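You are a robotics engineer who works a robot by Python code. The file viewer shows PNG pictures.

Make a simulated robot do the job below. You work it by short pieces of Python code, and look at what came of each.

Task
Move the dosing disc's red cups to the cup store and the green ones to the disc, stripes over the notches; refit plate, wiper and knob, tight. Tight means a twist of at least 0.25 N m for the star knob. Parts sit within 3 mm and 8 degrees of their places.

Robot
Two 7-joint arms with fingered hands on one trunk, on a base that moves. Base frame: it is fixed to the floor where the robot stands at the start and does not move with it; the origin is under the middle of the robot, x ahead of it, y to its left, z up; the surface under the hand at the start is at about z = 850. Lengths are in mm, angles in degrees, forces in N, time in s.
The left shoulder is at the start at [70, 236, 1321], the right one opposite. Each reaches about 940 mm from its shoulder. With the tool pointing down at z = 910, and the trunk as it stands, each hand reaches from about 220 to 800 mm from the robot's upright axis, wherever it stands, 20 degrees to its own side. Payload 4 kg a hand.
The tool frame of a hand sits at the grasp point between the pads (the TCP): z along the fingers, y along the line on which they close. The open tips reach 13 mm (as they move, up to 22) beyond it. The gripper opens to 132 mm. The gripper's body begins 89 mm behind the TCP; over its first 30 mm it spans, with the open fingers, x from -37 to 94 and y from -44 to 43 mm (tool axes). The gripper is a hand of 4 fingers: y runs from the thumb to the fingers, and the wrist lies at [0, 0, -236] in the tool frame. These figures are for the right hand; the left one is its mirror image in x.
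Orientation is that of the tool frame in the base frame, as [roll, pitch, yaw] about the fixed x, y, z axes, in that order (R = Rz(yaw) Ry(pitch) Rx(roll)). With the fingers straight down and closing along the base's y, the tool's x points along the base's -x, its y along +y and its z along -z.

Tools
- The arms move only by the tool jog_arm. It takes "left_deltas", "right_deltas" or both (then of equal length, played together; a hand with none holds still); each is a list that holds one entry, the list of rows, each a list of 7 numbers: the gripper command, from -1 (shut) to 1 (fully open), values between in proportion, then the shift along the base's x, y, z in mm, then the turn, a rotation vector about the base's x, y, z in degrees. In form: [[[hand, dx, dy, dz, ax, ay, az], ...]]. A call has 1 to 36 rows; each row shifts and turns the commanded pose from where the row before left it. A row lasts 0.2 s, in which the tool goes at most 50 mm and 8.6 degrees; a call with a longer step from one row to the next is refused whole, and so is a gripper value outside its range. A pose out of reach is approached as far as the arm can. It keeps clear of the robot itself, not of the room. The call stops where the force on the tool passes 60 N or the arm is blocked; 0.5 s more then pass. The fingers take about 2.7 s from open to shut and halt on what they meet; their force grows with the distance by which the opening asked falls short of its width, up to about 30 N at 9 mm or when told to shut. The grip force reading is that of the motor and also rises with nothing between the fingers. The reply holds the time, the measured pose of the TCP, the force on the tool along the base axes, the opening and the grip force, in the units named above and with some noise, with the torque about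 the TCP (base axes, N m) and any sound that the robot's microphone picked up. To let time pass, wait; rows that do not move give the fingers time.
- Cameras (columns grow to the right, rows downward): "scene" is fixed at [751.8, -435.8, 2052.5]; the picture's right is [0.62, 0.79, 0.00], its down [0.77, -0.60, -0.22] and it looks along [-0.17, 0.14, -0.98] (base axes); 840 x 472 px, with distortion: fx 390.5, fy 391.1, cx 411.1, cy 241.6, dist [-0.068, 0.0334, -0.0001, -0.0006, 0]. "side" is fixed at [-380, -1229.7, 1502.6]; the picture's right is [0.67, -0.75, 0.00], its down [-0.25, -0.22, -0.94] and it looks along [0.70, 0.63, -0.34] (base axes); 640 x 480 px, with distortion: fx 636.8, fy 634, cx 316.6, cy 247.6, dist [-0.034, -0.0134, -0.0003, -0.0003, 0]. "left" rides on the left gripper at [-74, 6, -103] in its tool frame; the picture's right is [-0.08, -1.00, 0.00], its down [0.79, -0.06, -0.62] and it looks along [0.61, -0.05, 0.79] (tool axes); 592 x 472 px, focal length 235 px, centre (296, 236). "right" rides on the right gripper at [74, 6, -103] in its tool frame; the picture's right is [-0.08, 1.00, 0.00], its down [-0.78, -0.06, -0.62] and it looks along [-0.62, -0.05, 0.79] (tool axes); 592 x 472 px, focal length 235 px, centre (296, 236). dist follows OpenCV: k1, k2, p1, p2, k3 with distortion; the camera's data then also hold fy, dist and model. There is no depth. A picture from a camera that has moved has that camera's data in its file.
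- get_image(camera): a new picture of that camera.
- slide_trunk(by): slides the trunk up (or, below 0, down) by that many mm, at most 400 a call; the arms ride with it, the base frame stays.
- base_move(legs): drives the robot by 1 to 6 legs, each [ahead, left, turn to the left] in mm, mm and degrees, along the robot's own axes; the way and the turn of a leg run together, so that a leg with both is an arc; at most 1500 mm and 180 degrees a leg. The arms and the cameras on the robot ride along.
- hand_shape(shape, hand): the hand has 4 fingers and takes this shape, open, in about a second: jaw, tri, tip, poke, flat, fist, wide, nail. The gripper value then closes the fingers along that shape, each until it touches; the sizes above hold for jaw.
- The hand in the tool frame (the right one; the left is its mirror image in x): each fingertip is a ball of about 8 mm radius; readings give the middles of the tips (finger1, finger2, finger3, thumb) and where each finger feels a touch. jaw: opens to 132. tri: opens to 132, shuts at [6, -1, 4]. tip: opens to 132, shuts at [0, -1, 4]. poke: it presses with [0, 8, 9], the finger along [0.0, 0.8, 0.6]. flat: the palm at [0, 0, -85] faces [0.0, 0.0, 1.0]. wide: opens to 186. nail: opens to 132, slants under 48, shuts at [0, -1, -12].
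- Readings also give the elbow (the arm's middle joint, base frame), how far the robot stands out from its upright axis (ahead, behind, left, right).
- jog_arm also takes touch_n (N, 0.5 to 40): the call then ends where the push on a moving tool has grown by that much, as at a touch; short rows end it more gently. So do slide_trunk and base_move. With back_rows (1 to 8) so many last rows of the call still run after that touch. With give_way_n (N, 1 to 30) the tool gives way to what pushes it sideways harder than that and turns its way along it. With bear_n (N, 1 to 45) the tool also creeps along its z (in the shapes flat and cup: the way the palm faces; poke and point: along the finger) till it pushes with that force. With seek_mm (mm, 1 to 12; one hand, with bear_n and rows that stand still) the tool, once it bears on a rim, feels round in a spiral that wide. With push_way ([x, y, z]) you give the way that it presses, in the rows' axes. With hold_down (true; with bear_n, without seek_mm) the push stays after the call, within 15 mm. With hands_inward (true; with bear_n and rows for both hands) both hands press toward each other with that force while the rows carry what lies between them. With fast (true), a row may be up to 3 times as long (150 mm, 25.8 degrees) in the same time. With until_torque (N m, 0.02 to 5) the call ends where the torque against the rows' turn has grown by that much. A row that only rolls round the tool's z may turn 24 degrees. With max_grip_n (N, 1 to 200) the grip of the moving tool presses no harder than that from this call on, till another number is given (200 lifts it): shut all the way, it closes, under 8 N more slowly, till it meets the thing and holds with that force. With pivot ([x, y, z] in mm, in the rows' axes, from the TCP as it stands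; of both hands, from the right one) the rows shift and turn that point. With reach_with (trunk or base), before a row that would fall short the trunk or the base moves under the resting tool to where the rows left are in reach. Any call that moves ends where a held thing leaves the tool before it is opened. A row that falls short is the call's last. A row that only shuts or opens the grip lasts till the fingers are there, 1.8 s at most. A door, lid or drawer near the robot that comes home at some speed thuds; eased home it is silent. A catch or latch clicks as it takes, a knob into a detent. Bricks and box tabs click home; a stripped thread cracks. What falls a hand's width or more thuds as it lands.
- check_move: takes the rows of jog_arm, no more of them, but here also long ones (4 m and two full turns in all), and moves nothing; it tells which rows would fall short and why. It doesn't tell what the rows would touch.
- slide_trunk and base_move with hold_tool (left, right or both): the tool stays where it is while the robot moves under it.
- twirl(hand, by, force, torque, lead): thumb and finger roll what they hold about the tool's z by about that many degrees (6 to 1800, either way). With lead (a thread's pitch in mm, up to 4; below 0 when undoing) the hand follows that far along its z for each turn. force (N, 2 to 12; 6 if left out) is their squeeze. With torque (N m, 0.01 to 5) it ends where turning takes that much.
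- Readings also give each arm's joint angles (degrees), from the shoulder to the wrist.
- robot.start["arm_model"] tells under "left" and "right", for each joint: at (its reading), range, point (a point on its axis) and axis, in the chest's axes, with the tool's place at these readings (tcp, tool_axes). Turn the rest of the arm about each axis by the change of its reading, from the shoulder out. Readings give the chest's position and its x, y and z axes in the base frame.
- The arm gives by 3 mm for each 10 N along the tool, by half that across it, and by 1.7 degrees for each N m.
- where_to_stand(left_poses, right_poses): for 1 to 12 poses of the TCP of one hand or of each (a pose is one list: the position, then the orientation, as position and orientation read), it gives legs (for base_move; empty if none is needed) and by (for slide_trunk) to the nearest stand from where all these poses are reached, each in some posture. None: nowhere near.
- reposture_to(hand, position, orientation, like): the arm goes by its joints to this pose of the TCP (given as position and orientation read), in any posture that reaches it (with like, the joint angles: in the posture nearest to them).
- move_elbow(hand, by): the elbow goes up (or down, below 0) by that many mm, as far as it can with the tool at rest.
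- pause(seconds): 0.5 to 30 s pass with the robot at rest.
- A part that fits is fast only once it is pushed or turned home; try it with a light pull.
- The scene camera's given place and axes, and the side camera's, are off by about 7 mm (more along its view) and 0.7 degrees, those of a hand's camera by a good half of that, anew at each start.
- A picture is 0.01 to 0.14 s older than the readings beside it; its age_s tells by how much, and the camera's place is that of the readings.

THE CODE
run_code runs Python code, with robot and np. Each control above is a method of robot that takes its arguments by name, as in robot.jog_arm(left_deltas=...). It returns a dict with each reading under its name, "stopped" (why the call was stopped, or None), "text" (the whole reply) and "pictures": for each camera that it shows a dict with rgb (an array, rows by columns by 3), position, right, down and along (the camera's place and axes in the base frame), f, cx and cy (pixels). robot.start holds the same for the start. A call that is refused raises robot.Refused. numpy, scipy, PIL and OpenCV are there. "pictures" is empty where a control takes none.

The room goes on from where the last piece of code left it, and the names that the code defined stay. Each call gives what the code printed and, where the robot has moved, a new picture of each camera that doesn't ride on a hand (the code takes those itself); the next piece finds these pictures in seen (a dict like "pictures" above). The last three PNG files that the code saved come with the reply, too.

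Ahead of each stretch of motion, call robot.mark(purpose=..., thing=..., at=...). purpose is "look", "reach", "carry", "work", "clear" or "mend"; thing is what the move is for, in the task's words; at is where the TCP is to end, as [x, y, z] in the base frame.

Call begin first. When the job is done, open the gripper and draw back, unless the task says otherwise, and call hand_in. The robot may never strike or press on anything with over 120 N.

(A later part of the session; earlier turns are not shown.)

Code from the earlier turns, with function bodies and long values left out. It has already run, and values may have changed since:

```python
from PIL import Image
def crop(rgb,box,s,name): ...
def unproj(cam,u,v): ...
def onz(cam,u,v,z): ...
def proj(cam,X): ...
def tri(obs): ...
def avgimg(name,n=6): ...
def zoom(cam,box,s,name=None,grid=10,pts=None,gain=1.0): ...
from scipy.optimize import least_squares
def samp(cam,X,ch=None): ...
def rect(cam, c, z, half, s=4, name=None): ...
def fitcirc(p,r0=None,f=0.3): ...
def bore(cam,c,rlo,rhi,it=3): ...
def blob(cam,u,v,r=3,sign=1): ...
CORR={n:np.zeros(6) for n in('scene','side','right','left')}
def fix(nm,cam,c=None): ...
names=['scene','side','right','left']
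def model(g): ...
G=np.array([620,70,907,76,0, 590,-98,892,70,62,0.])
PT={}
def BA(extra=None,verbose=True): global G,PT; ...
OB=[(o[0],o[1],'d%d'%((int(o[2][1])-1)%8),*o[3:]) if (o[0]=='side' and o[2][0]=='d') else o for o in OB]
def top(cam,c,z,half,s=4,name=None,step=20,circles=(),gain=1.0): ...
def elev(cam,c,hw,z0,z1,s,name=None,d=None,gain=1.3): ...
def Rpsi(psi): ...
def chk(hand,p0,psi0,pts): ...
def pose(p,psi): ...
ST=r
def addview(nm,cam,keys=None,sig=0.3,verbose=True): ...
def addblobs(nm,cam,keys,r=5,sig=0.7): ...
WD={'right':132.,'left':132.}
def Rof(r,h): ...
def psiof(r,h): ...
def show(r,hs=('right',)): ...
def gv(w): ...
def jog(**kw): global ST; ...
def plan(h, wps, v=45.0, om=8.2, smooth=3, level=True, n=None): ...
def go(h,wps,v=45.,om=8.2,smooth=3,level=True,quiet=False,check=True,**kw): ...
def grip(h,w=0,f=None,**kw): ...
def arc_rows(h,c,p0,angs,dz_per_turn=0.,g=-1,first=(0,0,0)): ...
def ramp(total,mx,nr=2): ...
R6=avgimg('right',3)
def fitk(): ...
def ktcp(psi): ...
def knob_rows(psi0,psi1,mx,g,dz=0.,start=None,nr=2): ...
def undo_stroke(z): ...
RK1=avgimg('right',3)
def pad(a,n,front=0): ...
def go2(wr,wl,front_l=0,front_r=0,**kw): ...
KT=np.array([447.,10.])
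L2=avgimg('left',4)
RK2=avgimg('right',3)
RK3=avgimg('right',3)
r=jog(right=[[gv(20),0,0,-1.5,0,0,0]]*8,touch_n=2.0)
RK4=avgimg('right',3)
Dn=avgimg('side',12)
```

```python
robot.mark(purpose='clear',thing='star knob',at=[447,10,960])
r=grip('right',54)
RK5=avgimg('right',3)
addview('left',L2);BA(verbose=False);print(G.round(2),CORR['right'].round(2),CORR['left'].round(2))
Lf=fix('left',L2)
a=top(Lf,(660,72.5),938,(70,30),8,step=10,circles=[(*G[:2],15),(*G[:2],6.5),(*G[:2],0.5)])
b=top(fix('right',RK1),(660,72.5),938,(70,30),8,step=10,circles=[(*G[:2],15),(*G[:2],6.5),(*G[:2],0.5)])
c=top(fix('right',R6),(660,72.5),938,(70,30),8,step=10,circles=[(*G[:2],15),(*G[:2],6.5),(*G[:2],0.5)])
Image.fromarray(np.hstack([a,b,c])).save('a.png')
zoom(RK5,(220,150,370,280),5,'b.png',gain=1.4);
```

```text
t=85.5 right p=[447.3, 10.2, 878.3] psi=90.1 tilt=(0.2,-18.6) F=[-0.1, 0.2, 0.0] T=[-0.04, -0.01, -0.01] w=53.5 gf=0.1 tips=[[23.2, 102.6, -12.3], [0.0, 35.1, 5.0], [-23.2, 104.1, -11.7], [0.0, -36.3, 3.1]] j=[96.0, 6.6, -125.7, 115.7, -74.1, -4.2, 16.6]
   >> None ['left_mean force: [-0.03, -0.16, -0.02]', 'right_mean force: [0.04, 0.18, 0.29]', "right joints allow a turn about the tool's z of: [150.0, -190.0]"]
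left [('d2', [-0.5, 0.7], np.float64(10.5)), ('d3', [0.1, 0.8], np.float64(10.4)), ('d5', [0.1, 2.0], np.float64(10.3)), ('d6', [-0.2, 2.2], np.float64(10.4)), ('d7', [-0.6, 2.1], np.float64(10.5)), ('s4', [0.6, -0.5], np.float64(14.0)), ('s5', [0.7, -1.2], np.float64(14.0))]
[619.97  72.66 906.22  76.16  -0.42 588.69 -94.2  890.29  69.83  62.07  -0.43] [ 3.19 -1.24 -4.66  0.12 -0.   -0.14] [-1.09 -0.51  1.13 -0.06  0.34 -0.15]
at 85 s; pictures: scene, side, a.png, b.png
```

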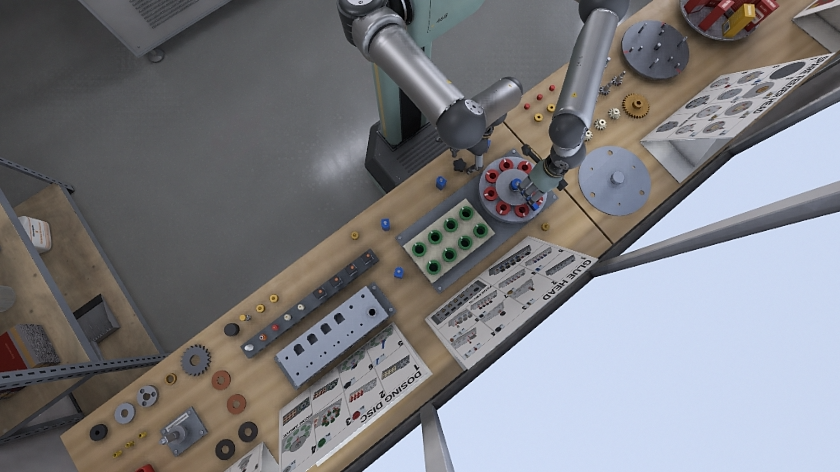

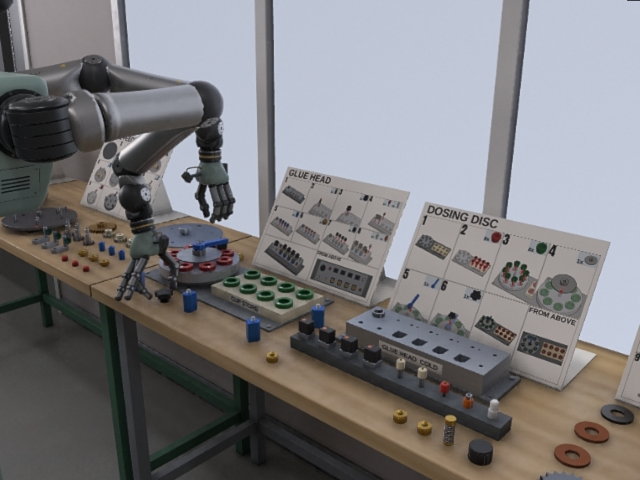

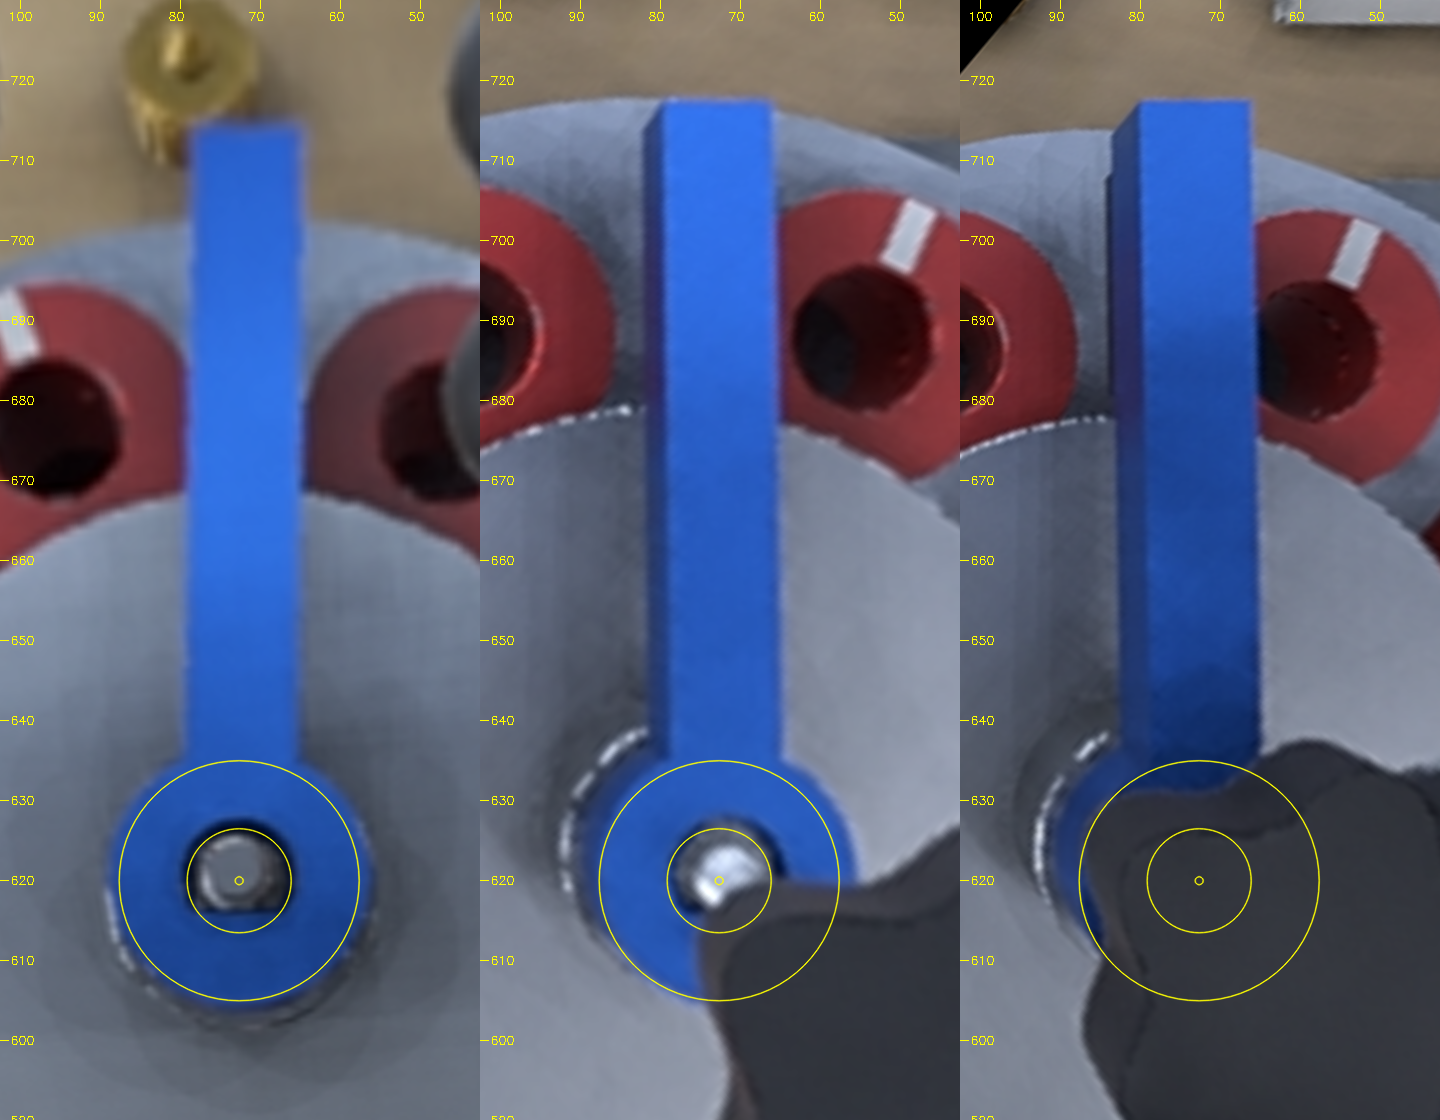

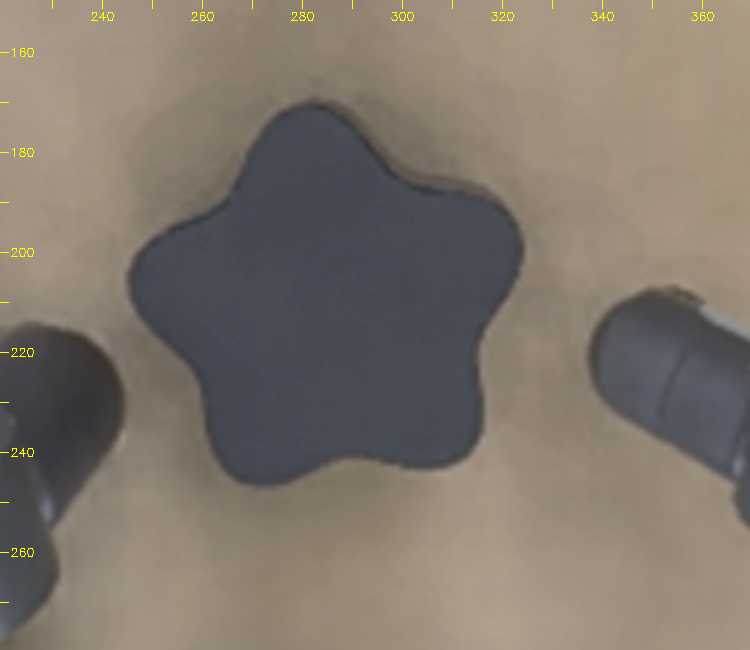

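```python
addview('right',RK5);addview('right',RK2);BA(verbose=False);print(G.round(2),CORR['right'].round(2),CORR['left'].round(2))
robot.mark(purpose='reach',thing='wiper',at=[672,72.3,934.5])
r=go2([((447,12,915),90,54,15),((480,-30,985),90,54)],
      [((672,72.3,960),179.6,32,25),((672,72.3,934.5),179.6,32,12)])
L3=avgimg('left',3)
top(fix('left',L3),(660,72.5),937,(70,45),8,'a.png',step=10,circles=[(*G[:2],16),(*G[:2],6.5),(*G[:2],0.5)])
Dn=avgimg('side',12);elev(fix('side',Dn),(672,72),80,890,1000,7,'b.png',gain=1.5);
```

```text
right []
right []
[619.97  72.66 906.22  76.16  -0.42 588.69 -94.2  890.29  69.83  62.07  -0.43] [ 3.19 -1.24 -4.66  0.12 -0.   -0.14] [-1.09 -0.51  1.13 -0.06  0.34 -0.15]
t=87.4 right p=[480.6, -30.9, 985.1] psi=90.1 tilt=(-0.1,-0.4) F=[0.7, 0.0, -0.3] T=[-0.01, -0.01, 0.01] w=53.7 gf=0.1 tips=[[23.9, 102.0, -12.0], [0.0, 35.1, 5.0], [-23.2, 104.1, -11.7], [0.0, -36.3, 3.1]] j=[111.4, 36.7, -120.3, 129.4, -66.7, 2.6, -1.4]
t=87.4 left p=[670.7, 71.7, 933.5] psi=179.2 tilt=(0.4,-0.1) F=[-0.2, -0.4, -0.1] T=[0.01, 0.0, 0.02] w=31.3 gf=0.0 tips=[[-22.4, 23.8, 5.5], [-0.4, 24.6, 5.8], [23.5, 23.8, 5.4], [0.0, -26.0, 3.1]] j=[94.4, -10.5, -117.2, 55.0, -68.5, 18.9, 67.6]
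   >> None ["left joints allow a turn about the tool's z of: [260.0, -120.0]", "right joints allow a turn about the tool's z of: [170.0, -170.0]"]
at 87 s; pictures: scene, side, a.png, b.png
```

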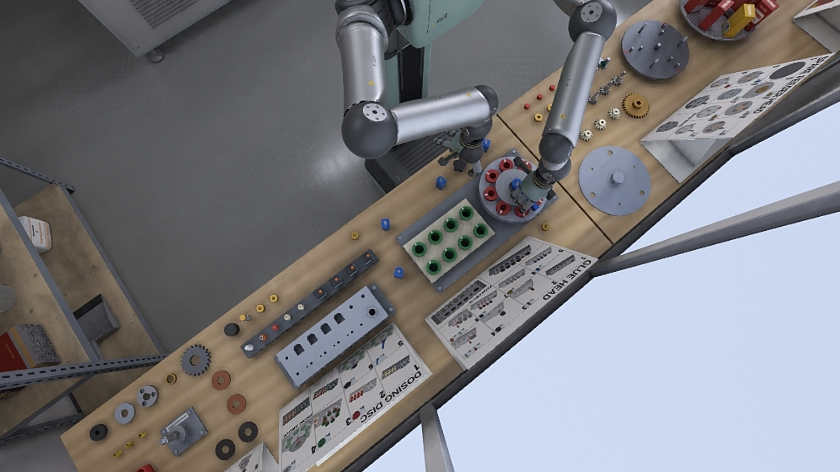

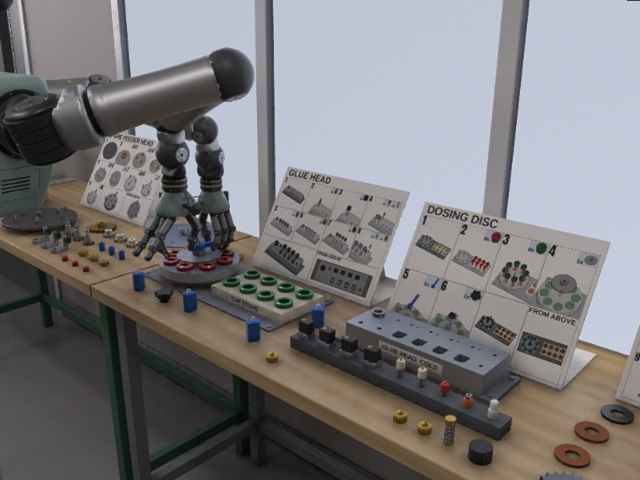

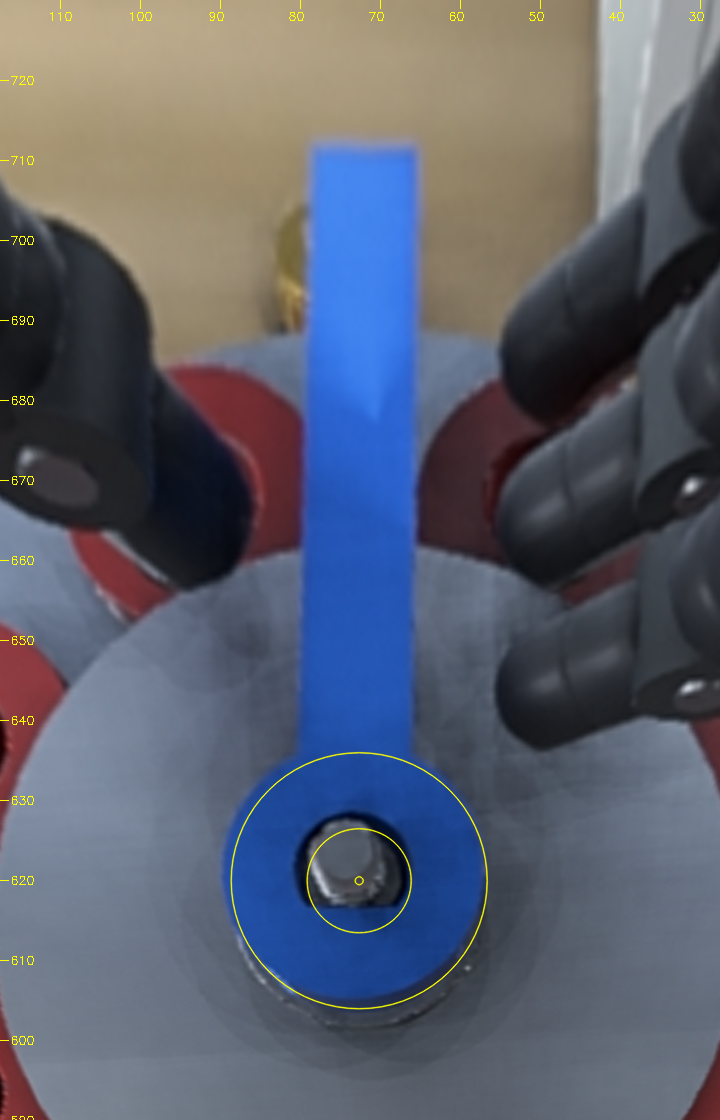

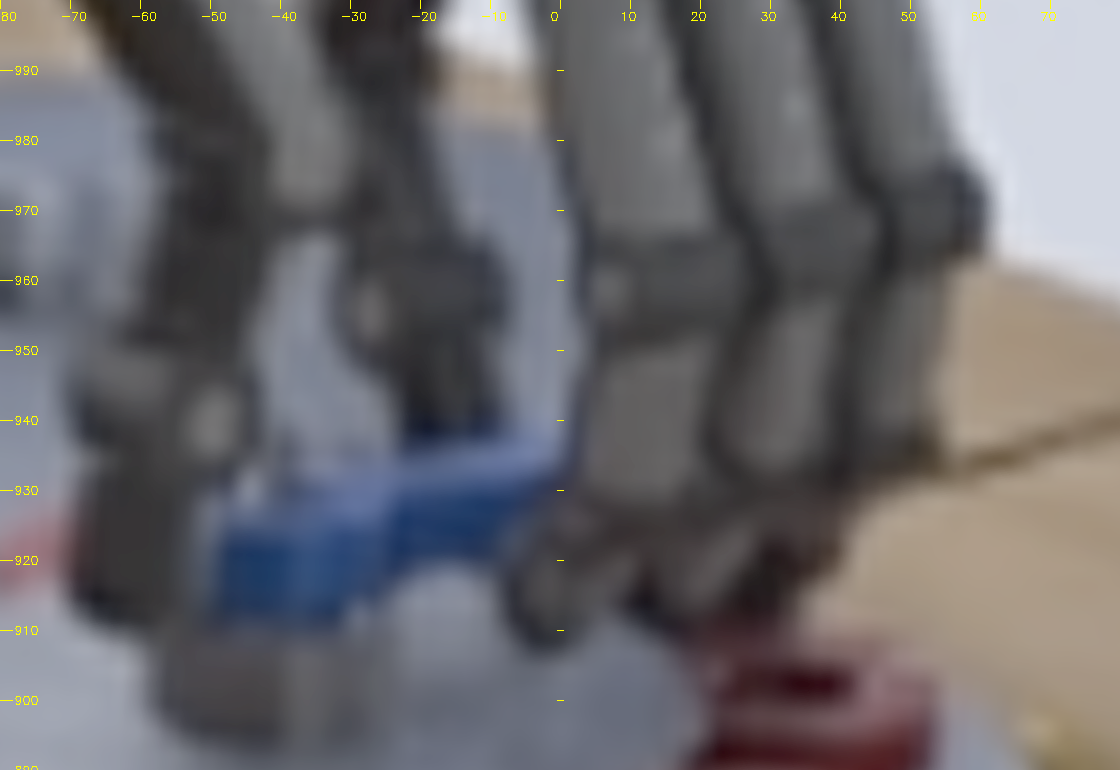

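```python
r=jog(left=[[gv(32),0.5,1.2,0,0,0,0],[-1,0,0,0,0,0,0]],max_grip_n=12);show(r,('left',))
L4=avgimg('left',3);STW0=ST
top(fix('left',L4),(660,72.5),937,(70,45),8,'a.png',step=10,circles=[(*G[:2],16),(*G[:2],6.5),(*G[:2],0.5)]);
```

```text
t=89.2 left p=[671.5, 72.0, 934.9] psi=179.2 tilt=(0.4,-0.1) F=[0.5, -0.2, -0.2] T=[-0.03, -0.01, -0.03] w=9.5 gf=11.8 tips=[[-22.9, 12.0, 5.1], [-0.2, 12.4, 5.1], [22.5, 11.7, 4.7], [-0.1, -14.8, 3.0]] j=[94.4, -10.4, -117.3, 55.0, -68.5, 18.9, 67.5]
   >> None ['left_touch: [[-22.6, 6.3, 5.0], [-0.1, 6.4, 5.5], [22.7, 6.3, 4.2], [0.7, -7.5, 4.1]]', "left joints allow a turn about the tool's z of: [260.0, -120.0]"]
at 89 s; pictures: scene, side, a.png
```

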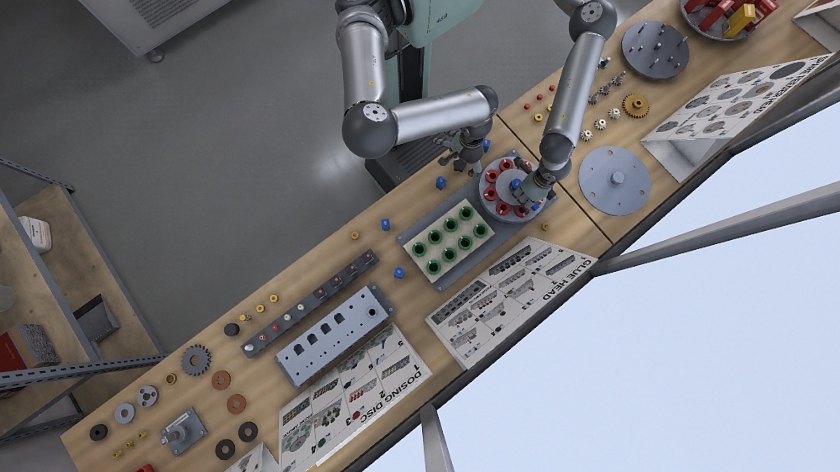

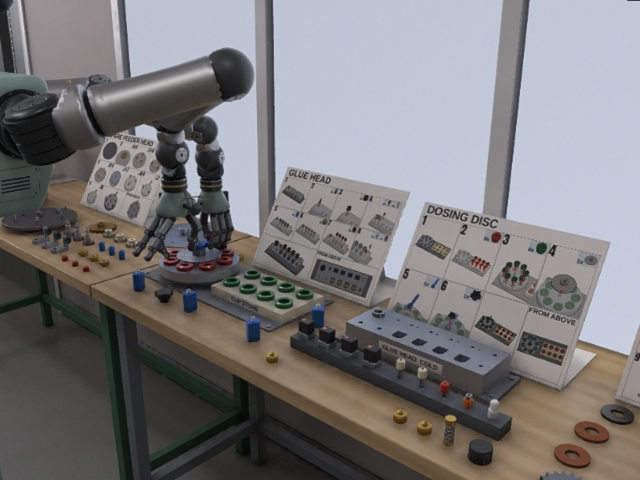

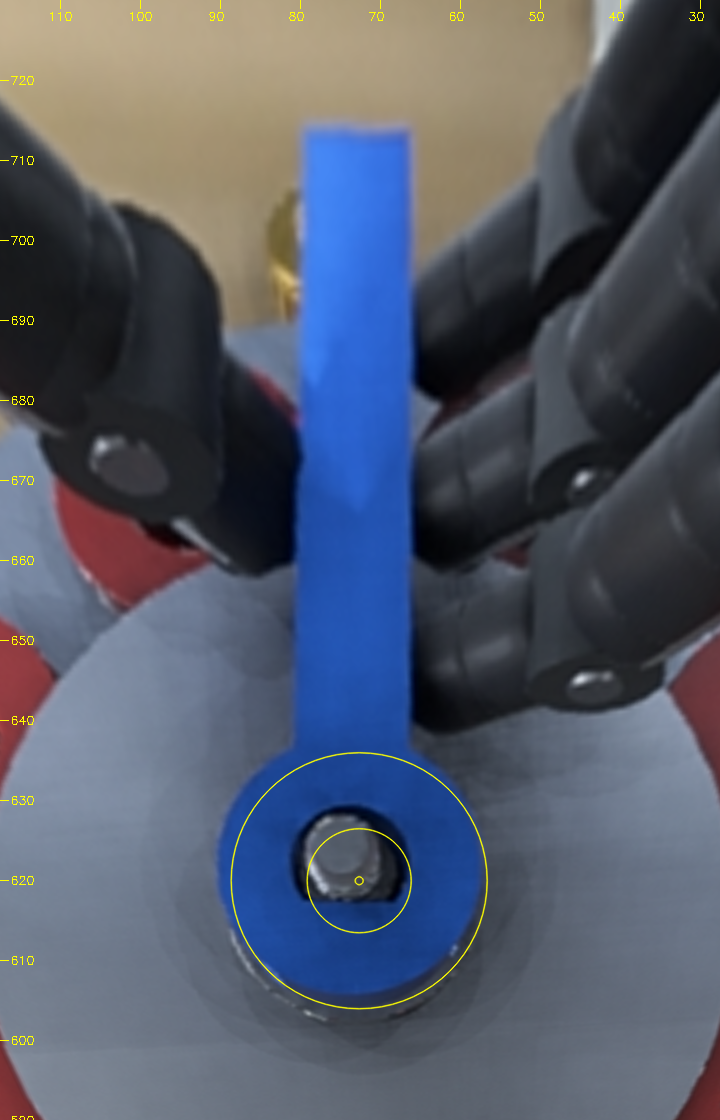

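```python
robot.mark(purpose='carry',thing='wiper',at=[560,330,1020])
r=jog(left=[[-1,0,0,d,0,0,0] for d in (2,3,4,4,5,5,5,5)],touch_n=6);show(r,('left',))
L5=avgimg('left',3);STW1=ST
Image.fromarray(np.hstack([zoom(L4,(240,70,370,290),4),zoom(L5,(240,70,370,290),4)])).save('a.png')
Dn=avgimg('side',12);elev(fix('side',Dn),(640,72),80,890,1000,7,'b.png',gain=1.5);
```

```text
t=91.2 left p=[672.1, 74.1, 967.2] psi=179.2 tilt=(0.4,-0.1) F=[0.1, -0.3, -0.5] T=[0.0, 0.02, 0.02] w=9.4 gf=11.8 tips=[[-22.9, 12.0, 5.1], [-0.2, 12.4, 5.1], [22.5, 11.7, 4.7], [-0.1, -14.8, 3.0]] j=[97.8, -9.3, -114.9, 57.3, -71.2, 19.9, 67.8]
   >> None ['left_touch: [[-22.5, 6.0, 5.5], [0.3, 6.0, 5.4], [22.8, 5.5, 4.7], [0.1, -8.0, 3.8]]', "left joints allow a turn about the tool's z of: [260.0, -110.0]"]
at 91 s; pictures: scene, side, a.png, b.png
```

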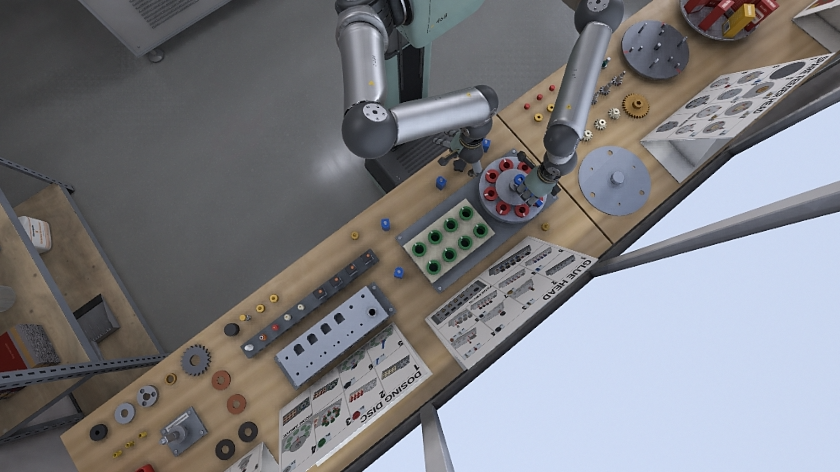

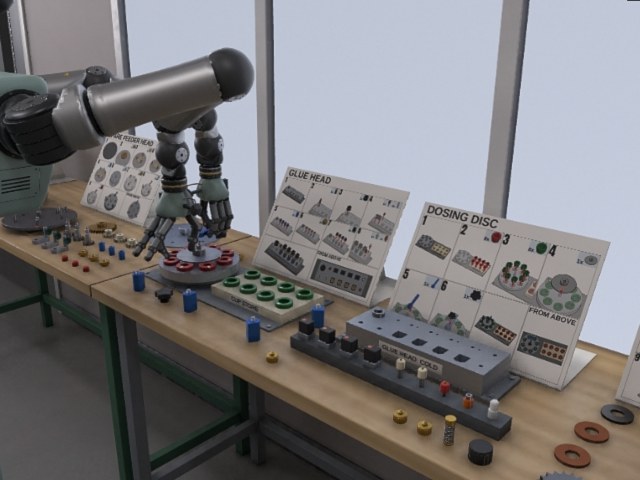

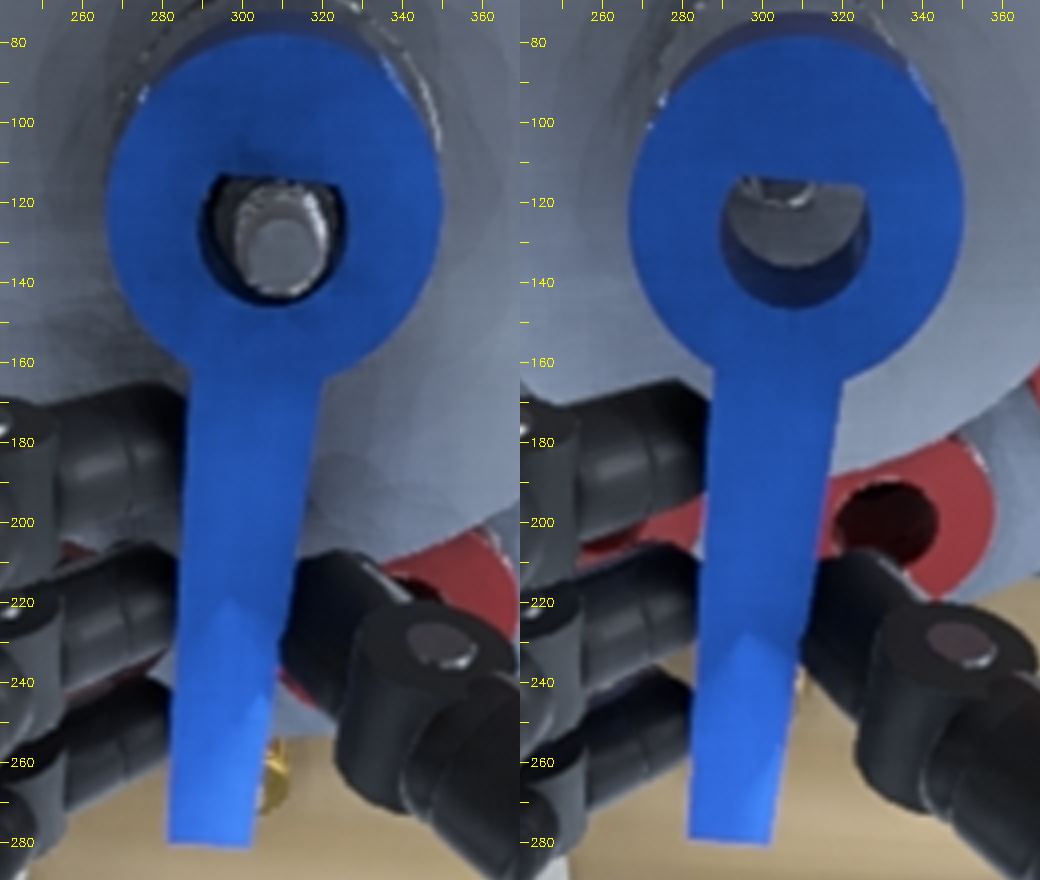

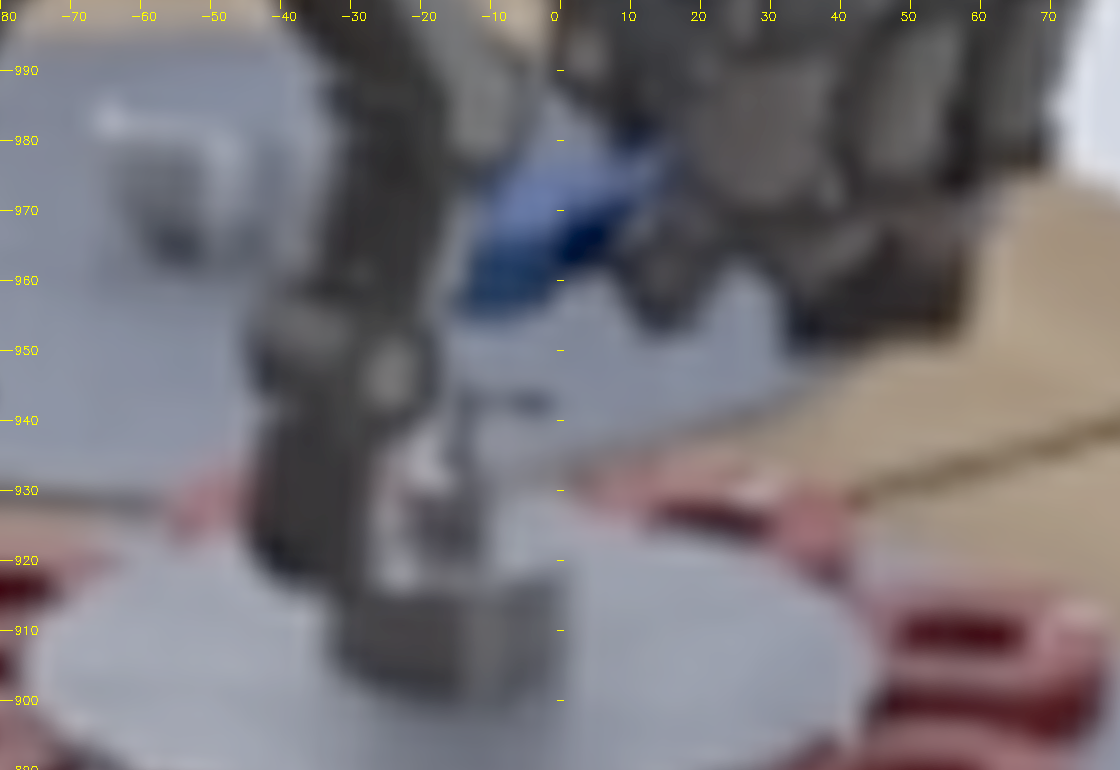

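```python
addview('left',L3);addview('left',L5)
import inspect
src=inspect.getsource(BA) if False else None
WD['left']=0
DC=G[:2].copy()
robot.mark(purpose='reach',thing='plate',at=[*DC,923])
r=go2([((540,0,990),90,50),((*DC,985),90,48),((*DC,950),90,48,20)],
      [((668,100,990),180,0,25),((640,330,990),180,0),((630,390,960),180,0,30)],front_r=5)
RP0=avgimg('right',3);addview('right',RP0)
top(fix('right',RP0),DC,926,70,7,'a.png',step=10,circles=[(*DC,17),(*DC,6),(*DC,0.5)],gain=1.3)
zoom(RP0,(0,0,592,472),2,'b.png',grid=20);
```

```text
left [('d3', [-0.2, 1.1], np.float64(10.5)), ('d6', [-0.0, 0.3], np.float64(10.4)), ('d7', [0.6, 0.5], np.float64(10.5))]
left [('d3', [-0.0, 1.3], np.float64(10.3)), ('d6', [0.3, 0.1], np.float64(10.3)), ('d7', [0.8, 0.3], np.float64(10.5)), ('s4', [-0.0, 2.5], np.float64(13.7))]
t=95.0 right p=[619.3, 73.3, 950.6] psi=90.1 tilt=(0.1,0.0) F=[0.4, 0.9, 0.5] T=[0.03, 0.02, -0.02] w=48.2 gf=0.1 tips=[[23.0, 100.7, -11.4], [-0.5, 32.0, 5.0], [-22.8, 99.2, -8.8], [0.1, -34.3, 4.2]] j=[103.0, 14.4, -119.3, 91.9, -63.6, 11.4, -13.1]
t=95.0 left p=[629.7, 387.3, 961.3] psi=180.4 tilt=(-0.6,-0.1) F=[0.2, 0.4, -1.1] T=[-0.01, -0.03, 0.01] w=9.3 gf=11.9 tips=[[-22.9, 12.0, 5.1], [-0.2, 12.4, 5.1], [22.5, 11.7, 4.7], [-0.1, -14.8, 3.0]] j=[104.8, 38.5, -120.5, 96.2, -67.9, 9.5, 56.7]
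   >> None ['left_touch: [[-22.6, 5.8, 5.7], [-0.3, 6.2, 4.6], [22.7, 5.8, 4.7], [0.0, -7.7, 3.9]]', "left joints allow a turn about the tool's z of: [230.0, -120.0]", "right joints allow a turn about the tool's z of: [190.0, -170.0]"]
right [('d1', [0.8, 0.5], np.float64(10.4)), ('d2', [0.6, 0.5], np.float64(10.4)), ('d3', [0.6, 0.6], np.float64(10.5)), ('d4', [0.4, 0.5], np.float64(10.4))]
at 95 s; pictures: scene, side, a.png, b.png
```

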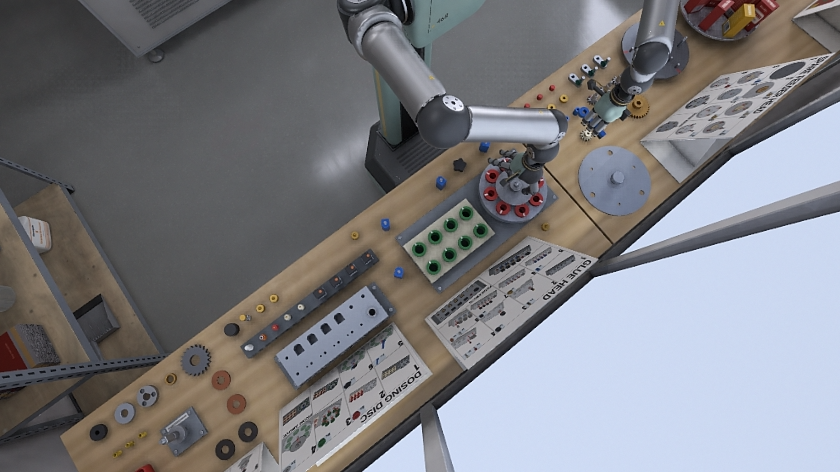

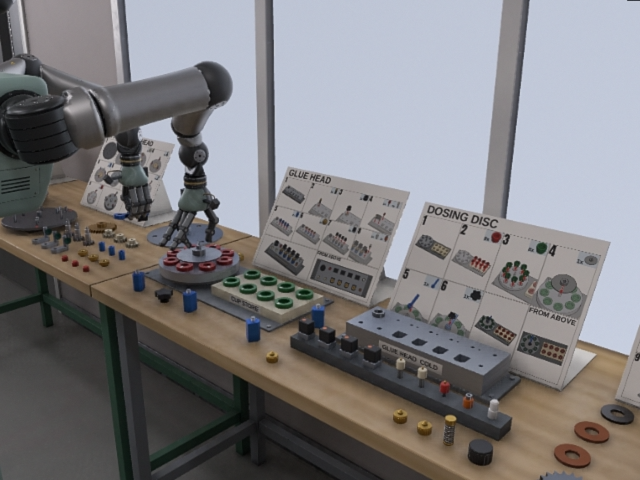

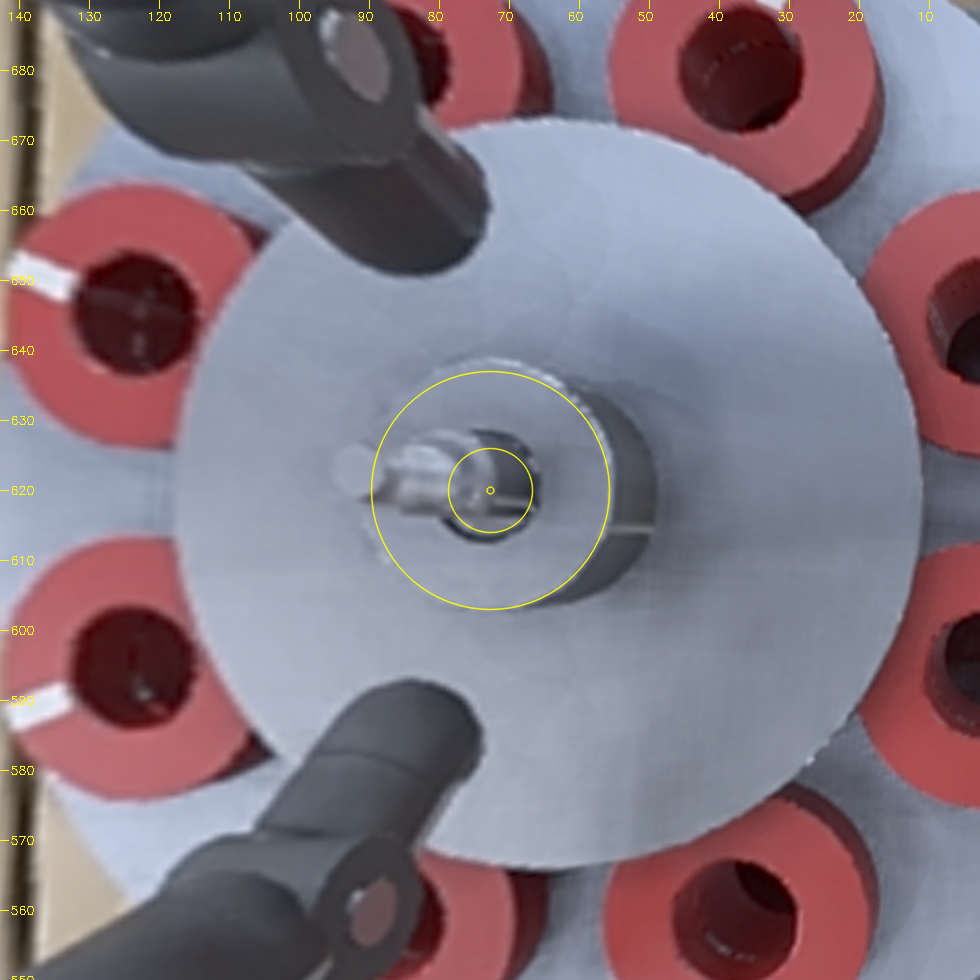

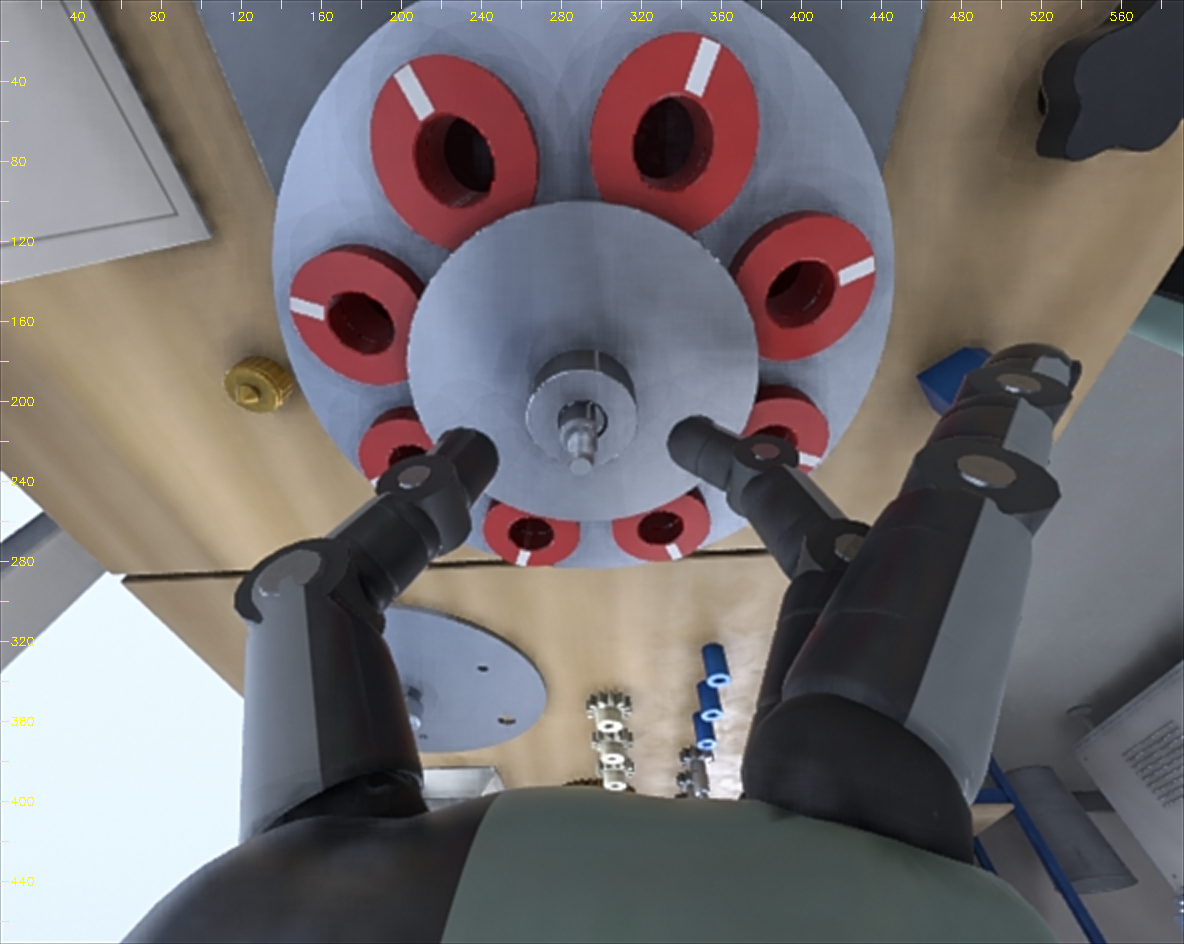

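```python
def BA(extra=None,verbose=True):
    global G,PT
    M=model(G)
    free=sorted({o[2] for o in OB if o[2] not in M})
    for k in free:
        if k not in PT:
            oo=[(fix(o[0],o[1]),o[3],o[4]) for o in OB if o[2]==k]
            PT[k]=tri(oo)[0] if len(oo)>1 else onz(*oo[0],858)
    hc={}
    for o in OB:
        if o[0] in('left','right'): hc.setdefault(id(o[1]),len(hc))
    x0=np.r_[np.concatenate([CORR[n] for n in names]),G,np.concatenate([PT[k] for k in free]),np.zeros(6*len(hc))]
    nf=len(free);groups={}
    for o in OB: groups.setdefault(id(o[1]),[]).append(o)
    def un(x):
        C={n:x[6*i:6*i+6] for i,n in enumerate(names)};g=x[24:35];M=model(g)
        for i,k in enumerate(free): M[k]=x[35+3*i:38+3*i]
        return C,g,M,x[35+3*nf:].reshape(-1,6)
    def res(x,det=False):
        C,g,M,H=un(x);r=[];D=[]
        for key,oo in groups.items():
            nm=oo[0][0];c=C[nm]+(H[hc[key]] if key in hc else 0)
            cam=fix(nm,oo[0][1],c)
            e=proj(cam,[M[o[2]] for o in oo])-[[o[3],o[4]] for o in oo]
            r.append((e/np.array([o[5] for o in oo])[:,None]).ravel());D.append((nm,[o[2] for o in oo],e,H[hc[key]] if key in hc else None))
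        if det: return D
        for n in names:
            s=np.array([5,5,9,.5,.5,.5]) if n in('scene','side') else np.array([3,3,4,.3,.3,.3])
            r.append(C[n]/s)
        r.append((H/np.array([.55,.55,.55,.13,.13,.13])).ravel())
        zb=[M[k][2] for k in('boltA','boltB','boltC','boltD')];r.append((np.array(zb)-np.mean(zb))/0.3)
        zb=[M[k][2] for k in('st_nl','st_nr','st_fl','st_fr')];r.append((np.array(zb)-np.mean(zb))/0.3)
        r.append((M['knob'][:2]-g[:2])/1.0)
        r.append([(g[3]-76)/0.1,(g[8]-70)/0.2,(g[9]-62)/0.1,(g[4]-g[10])/0.1])
        if extra: r.append(extra(C,g,M))
        return np.concatenate(r)
    s=least_squares(res,x0,loss='soft_l1',f_scale=2.0)
    C,g,M,H=un(s.x);G=g.copy()
    for n in names: CORR[n]=C[n].copy()
    for k in M: PT[k]=M[k].copy()
    cov=np.linalg.pinv(s.jac.T@s.jac);sd=np.sqrt(np.diag(cov))
    print('G',G.round(2),'sd',sd[24:35].round(2),'\nright',CORR['right'].round(2),'left',CORR['left'].round(2))
    if verbose:
        for nm,ks,e,h in res(s.x,True): print(nm,len(ks),'rms',np.sqrt((e**2).mean()).round(2),None if h is None else h.round(2))
BA()
DC=G[:2].copy()
p=np.array(ST['right_position'])+[0.4,0.3,0]*np.array(-1)
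r=jog(right=[[gv(48),(DC[0]-p[0])/2,(DC[1]-p[1])/2,-9,0,0,-0.05]]*2+[[gv(48),0,0,-4,0,0,0]]);show(r)
r=jog(right=[[gv(48),0,0,-1.5,0,0,0]]*8,touch_n=2.0);show(r)
RP1=avgimg('right',3);addview('right',RP1)
```

```text
G [620.1   72.86 906.06  76.05  -0.5  588.66 -93.87 889.9   69.9   62.02  -0.51] sd [0.26 0.26 2.45 0.09 0.12 0.45 0.36 2.48 0.14 0.08 0.13] 
right [ 3.36 -1.47 -4.33  0.13 -0.02 -0.07] left [-1.18 -0.48  0.63 -0.08  0.28 -0.18]
scene 30 rms 0.23 None
right 21 rms 0.3 [ 0.28 -0.12  0.73  0.03  0.02  0.07]
side 26 rms 0.3 None
left 5 rms 0.24 [ 0.15  0.29  0.07 -0.12  0.02  0.04]
right 21 rms 0.5 [-0.15  0.08 -0.48  0.06 -0.16 -0.03]
left 3 rms 0.1 [ 0.04 -0.29 -0.26  0.14  0.06 -0.05]
right 11 rms 0.33 [ 0.3   0.43  0.38 -0.12  0.13 -0.04]
right 8 rms 0.12 [-0.1   0.23 -0.67 -0.01  0.04  0.02]
right 4 rms 0.07 [-0.08 -0.31  0.09  0.05 -0.05  0.07]
right 8 rms 0.11 [ 0.15 -0.21  0.04 -0.    0.05 -0.02]
right 6 rms 0.08 [-0.56 -0.09  0.19  0.01 -0.06 -0.11]
left 7 rms 0.1 [ 0.12 -0.28  0.95 -0.04 -0.    0.07]
left 3 rms 0.2 [-0.31  0.07  0.   -0.01  0.03 -0.05]
left 4 rms 0.1 [-0.04  0.19 -0.6   0.01 -0.06 -0.04]
right 4 rms 0.11 [ 0.23 -0.04 -0.35  0.01  0.    0.02]
t=96.0 right p=[620.9, 71.3, 927.7] psi=90.1 tilt=(0.1,-0.1) F=[-0.4, -0.5, 0.2] T=[-0.01, -0.01, -0.03] w=48.2 gf=0.1 tips=[[23.0, 100.7, -11.4], [-0.5, 32.0, 5.0], [-22.8, 99.2, -8.8], [0.1, -34.3, 4.2]] j=[100.6, 14.0, -120.3, 90.3, -62.2, 9.8, -13.9]
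   >> None ['left_touch: [[-23.1, 6.0, 4.4], [-0.4, 6.2, 5.5], [22.7, 5.9, 5.0], [0.0, -8.0, 3.9]]', "right joints allow a turn about the tool's z of: [190.0, -170.0]"]
t=97.3 right p=[619.1, 70.4, 925.6] psi=90.1 tilt=(0.1,-0.1) F=[-0.8, 0.7, 0.0] T=[0.01, -0.03, 0.01] w=48.3 gf=0.1 tips=[[23.0, 100.7, -11.4], [-0.5, 32.0, 5.0], [-22.8, 99.2, -8.8], [0.1, -34.3, 4.2]] j=[100.6, 13.5, -121.3, 90.2, -61.1, 9.9, -13.6]
   >> stopped in row 4 (right hand): the force on the tool changed by as much as was asked; the commanded pose now lies on the row's line, as far along as the tool got ['left_touch: [[-22.9, 6.1, 5.0], [0.5, 6.5, 5.3], [22.8, 5.9, 5.5], [0.2, -8.8, 4.8]]', "right joints allow a turn about the tool's z of: [190.0, -170.0]", "stopped in row 4 (right hand): the force on the tool changed by as much as was asked; the commanded pose now lies on the row's line, as far along as the tool got"]
right [('d1', [-0.6, 0.1], np.float64(10.5)), ('d2', [-0.7, -0.1], np.float64(10.4)), ('d3', [-0.5, 0.2], np.float64(10.5)), ('d4', [-0.8, 0.2], np.float64(10.5))]
at 97 s; pictures: scene, side
```

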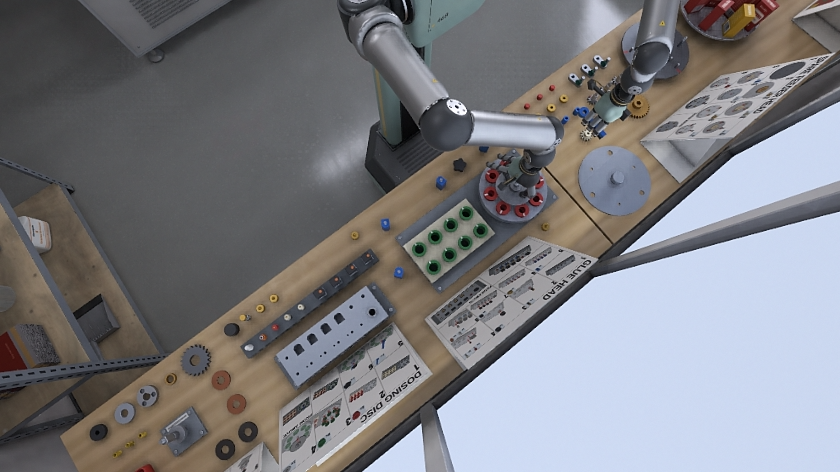

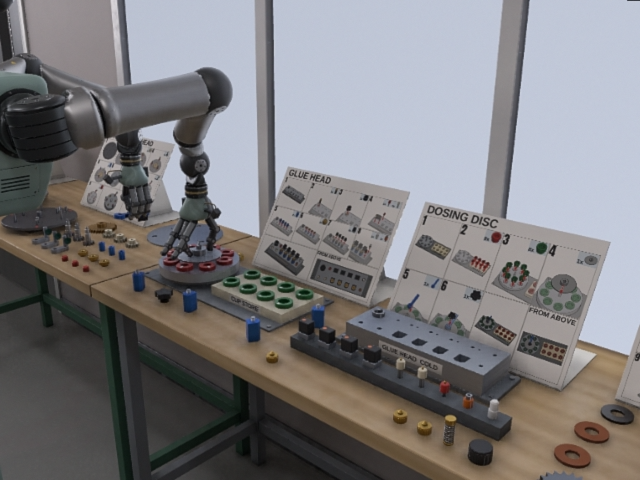

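```python
def pose_fix(nm,cam,obs_,sig=0.2):
    # obs_: list of (X,u,v); returns corrected camera and the world correction (4x4)
    X=np.array([o[0] for o in obs_]);uv=np.array([o[1:] for o in obs_])
    f=lambda h:np.r_[((proj(fix(nm,cam,CORR[nm]+h),X)-uv)/sig).ravel(),h/np.array([.6,.6,.6,.13,.13,.13])]
    h=least_squares(f,np.zeros(6),loss='soft_l1',f_scale=2).x
    c0=fix(nm,cam);c1=fix(nm,cam,CORR[nm]+h)
    B0=np.c_[c0['right'],c0['down'],c0['along']];B1=np.c_[c1['right'],c1['down'],c1['along']]
    Rw=B1@B0.T
    return c1,(Rw,c1['position']-Rw@c0['position'])
oo=[(PT[o[2]],o[3],o[4]) for o in OB if o[1] is RP1]
c1,(Rw,tw)=pose_fix('right',RP1,oo);pt=Rw@np.array(ST['right_position'])+tw;print(pt)
d=DC-pt[:2]
r=jog(right=[[gv(44),d[0],d[1],0.5,0,0,0],[gv(44),0,0,0,0,0,0]]);show(r)
RP2=avgimg('right',3);addview('right',RP2)
oo=[(PT[o[2]],o[3],o[4]) for o in OB if o[1] is RP2]
c1,(Rw,tw)=pose_fix('right',RP2,oo);pt=Rw@np.array(ST['right_position'])+tw;print(pt)
top(c1,DC,928,45,10,'a.png',step=10,circles=[(*DC,18),(*DC,7.5),(*DC,0.5)],gain=1.2);
```

```text
[619.77227855  70.31005753 925.619792  ]
t=98.2 right p=[620.8, 74.1, 925.5] psi=90.1 tilt=(0.1,-0.1) F=[0.1, 0.2, -0.6] T=[0.01, -0.01, 0.01] w=43.2 gf=0.0 tips=[[23.0, 98.6, -8.8], [0.2, 29.4, 5.1], [-23.0, 100.3, -10.2], [-0.7, -31.1, 3.8]] j=[100.6, 13.1, -121.2, 89.9, -61.2, 10.0, -13.5]
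   >> None ['left_touch: [[-22.9, 6.3, 5.4], [-0.3, 5.7, 4.7], [23.4, 5.3, 4.5], [0.1, -7.8, 3.9]]', "right joints allow a turn about the tool's z of: [190.0, -170.0]"]
right [('d1', [-0.4, -0.1], np.float64(10.3)), ('d2', [-0.8, 0.1], np.float64(10.3)), ('d3', [-1.2, 0.2], np.float64(10.4)), ('d4', [-1.7, -0.3], np.float64(10.4)), ('d6', [-1.1, -1.1], np.float64(10.2))]
[621.68878654  73.89755126 926.4979425 ]
at 98 s; pictures: scene, side, a.png
```

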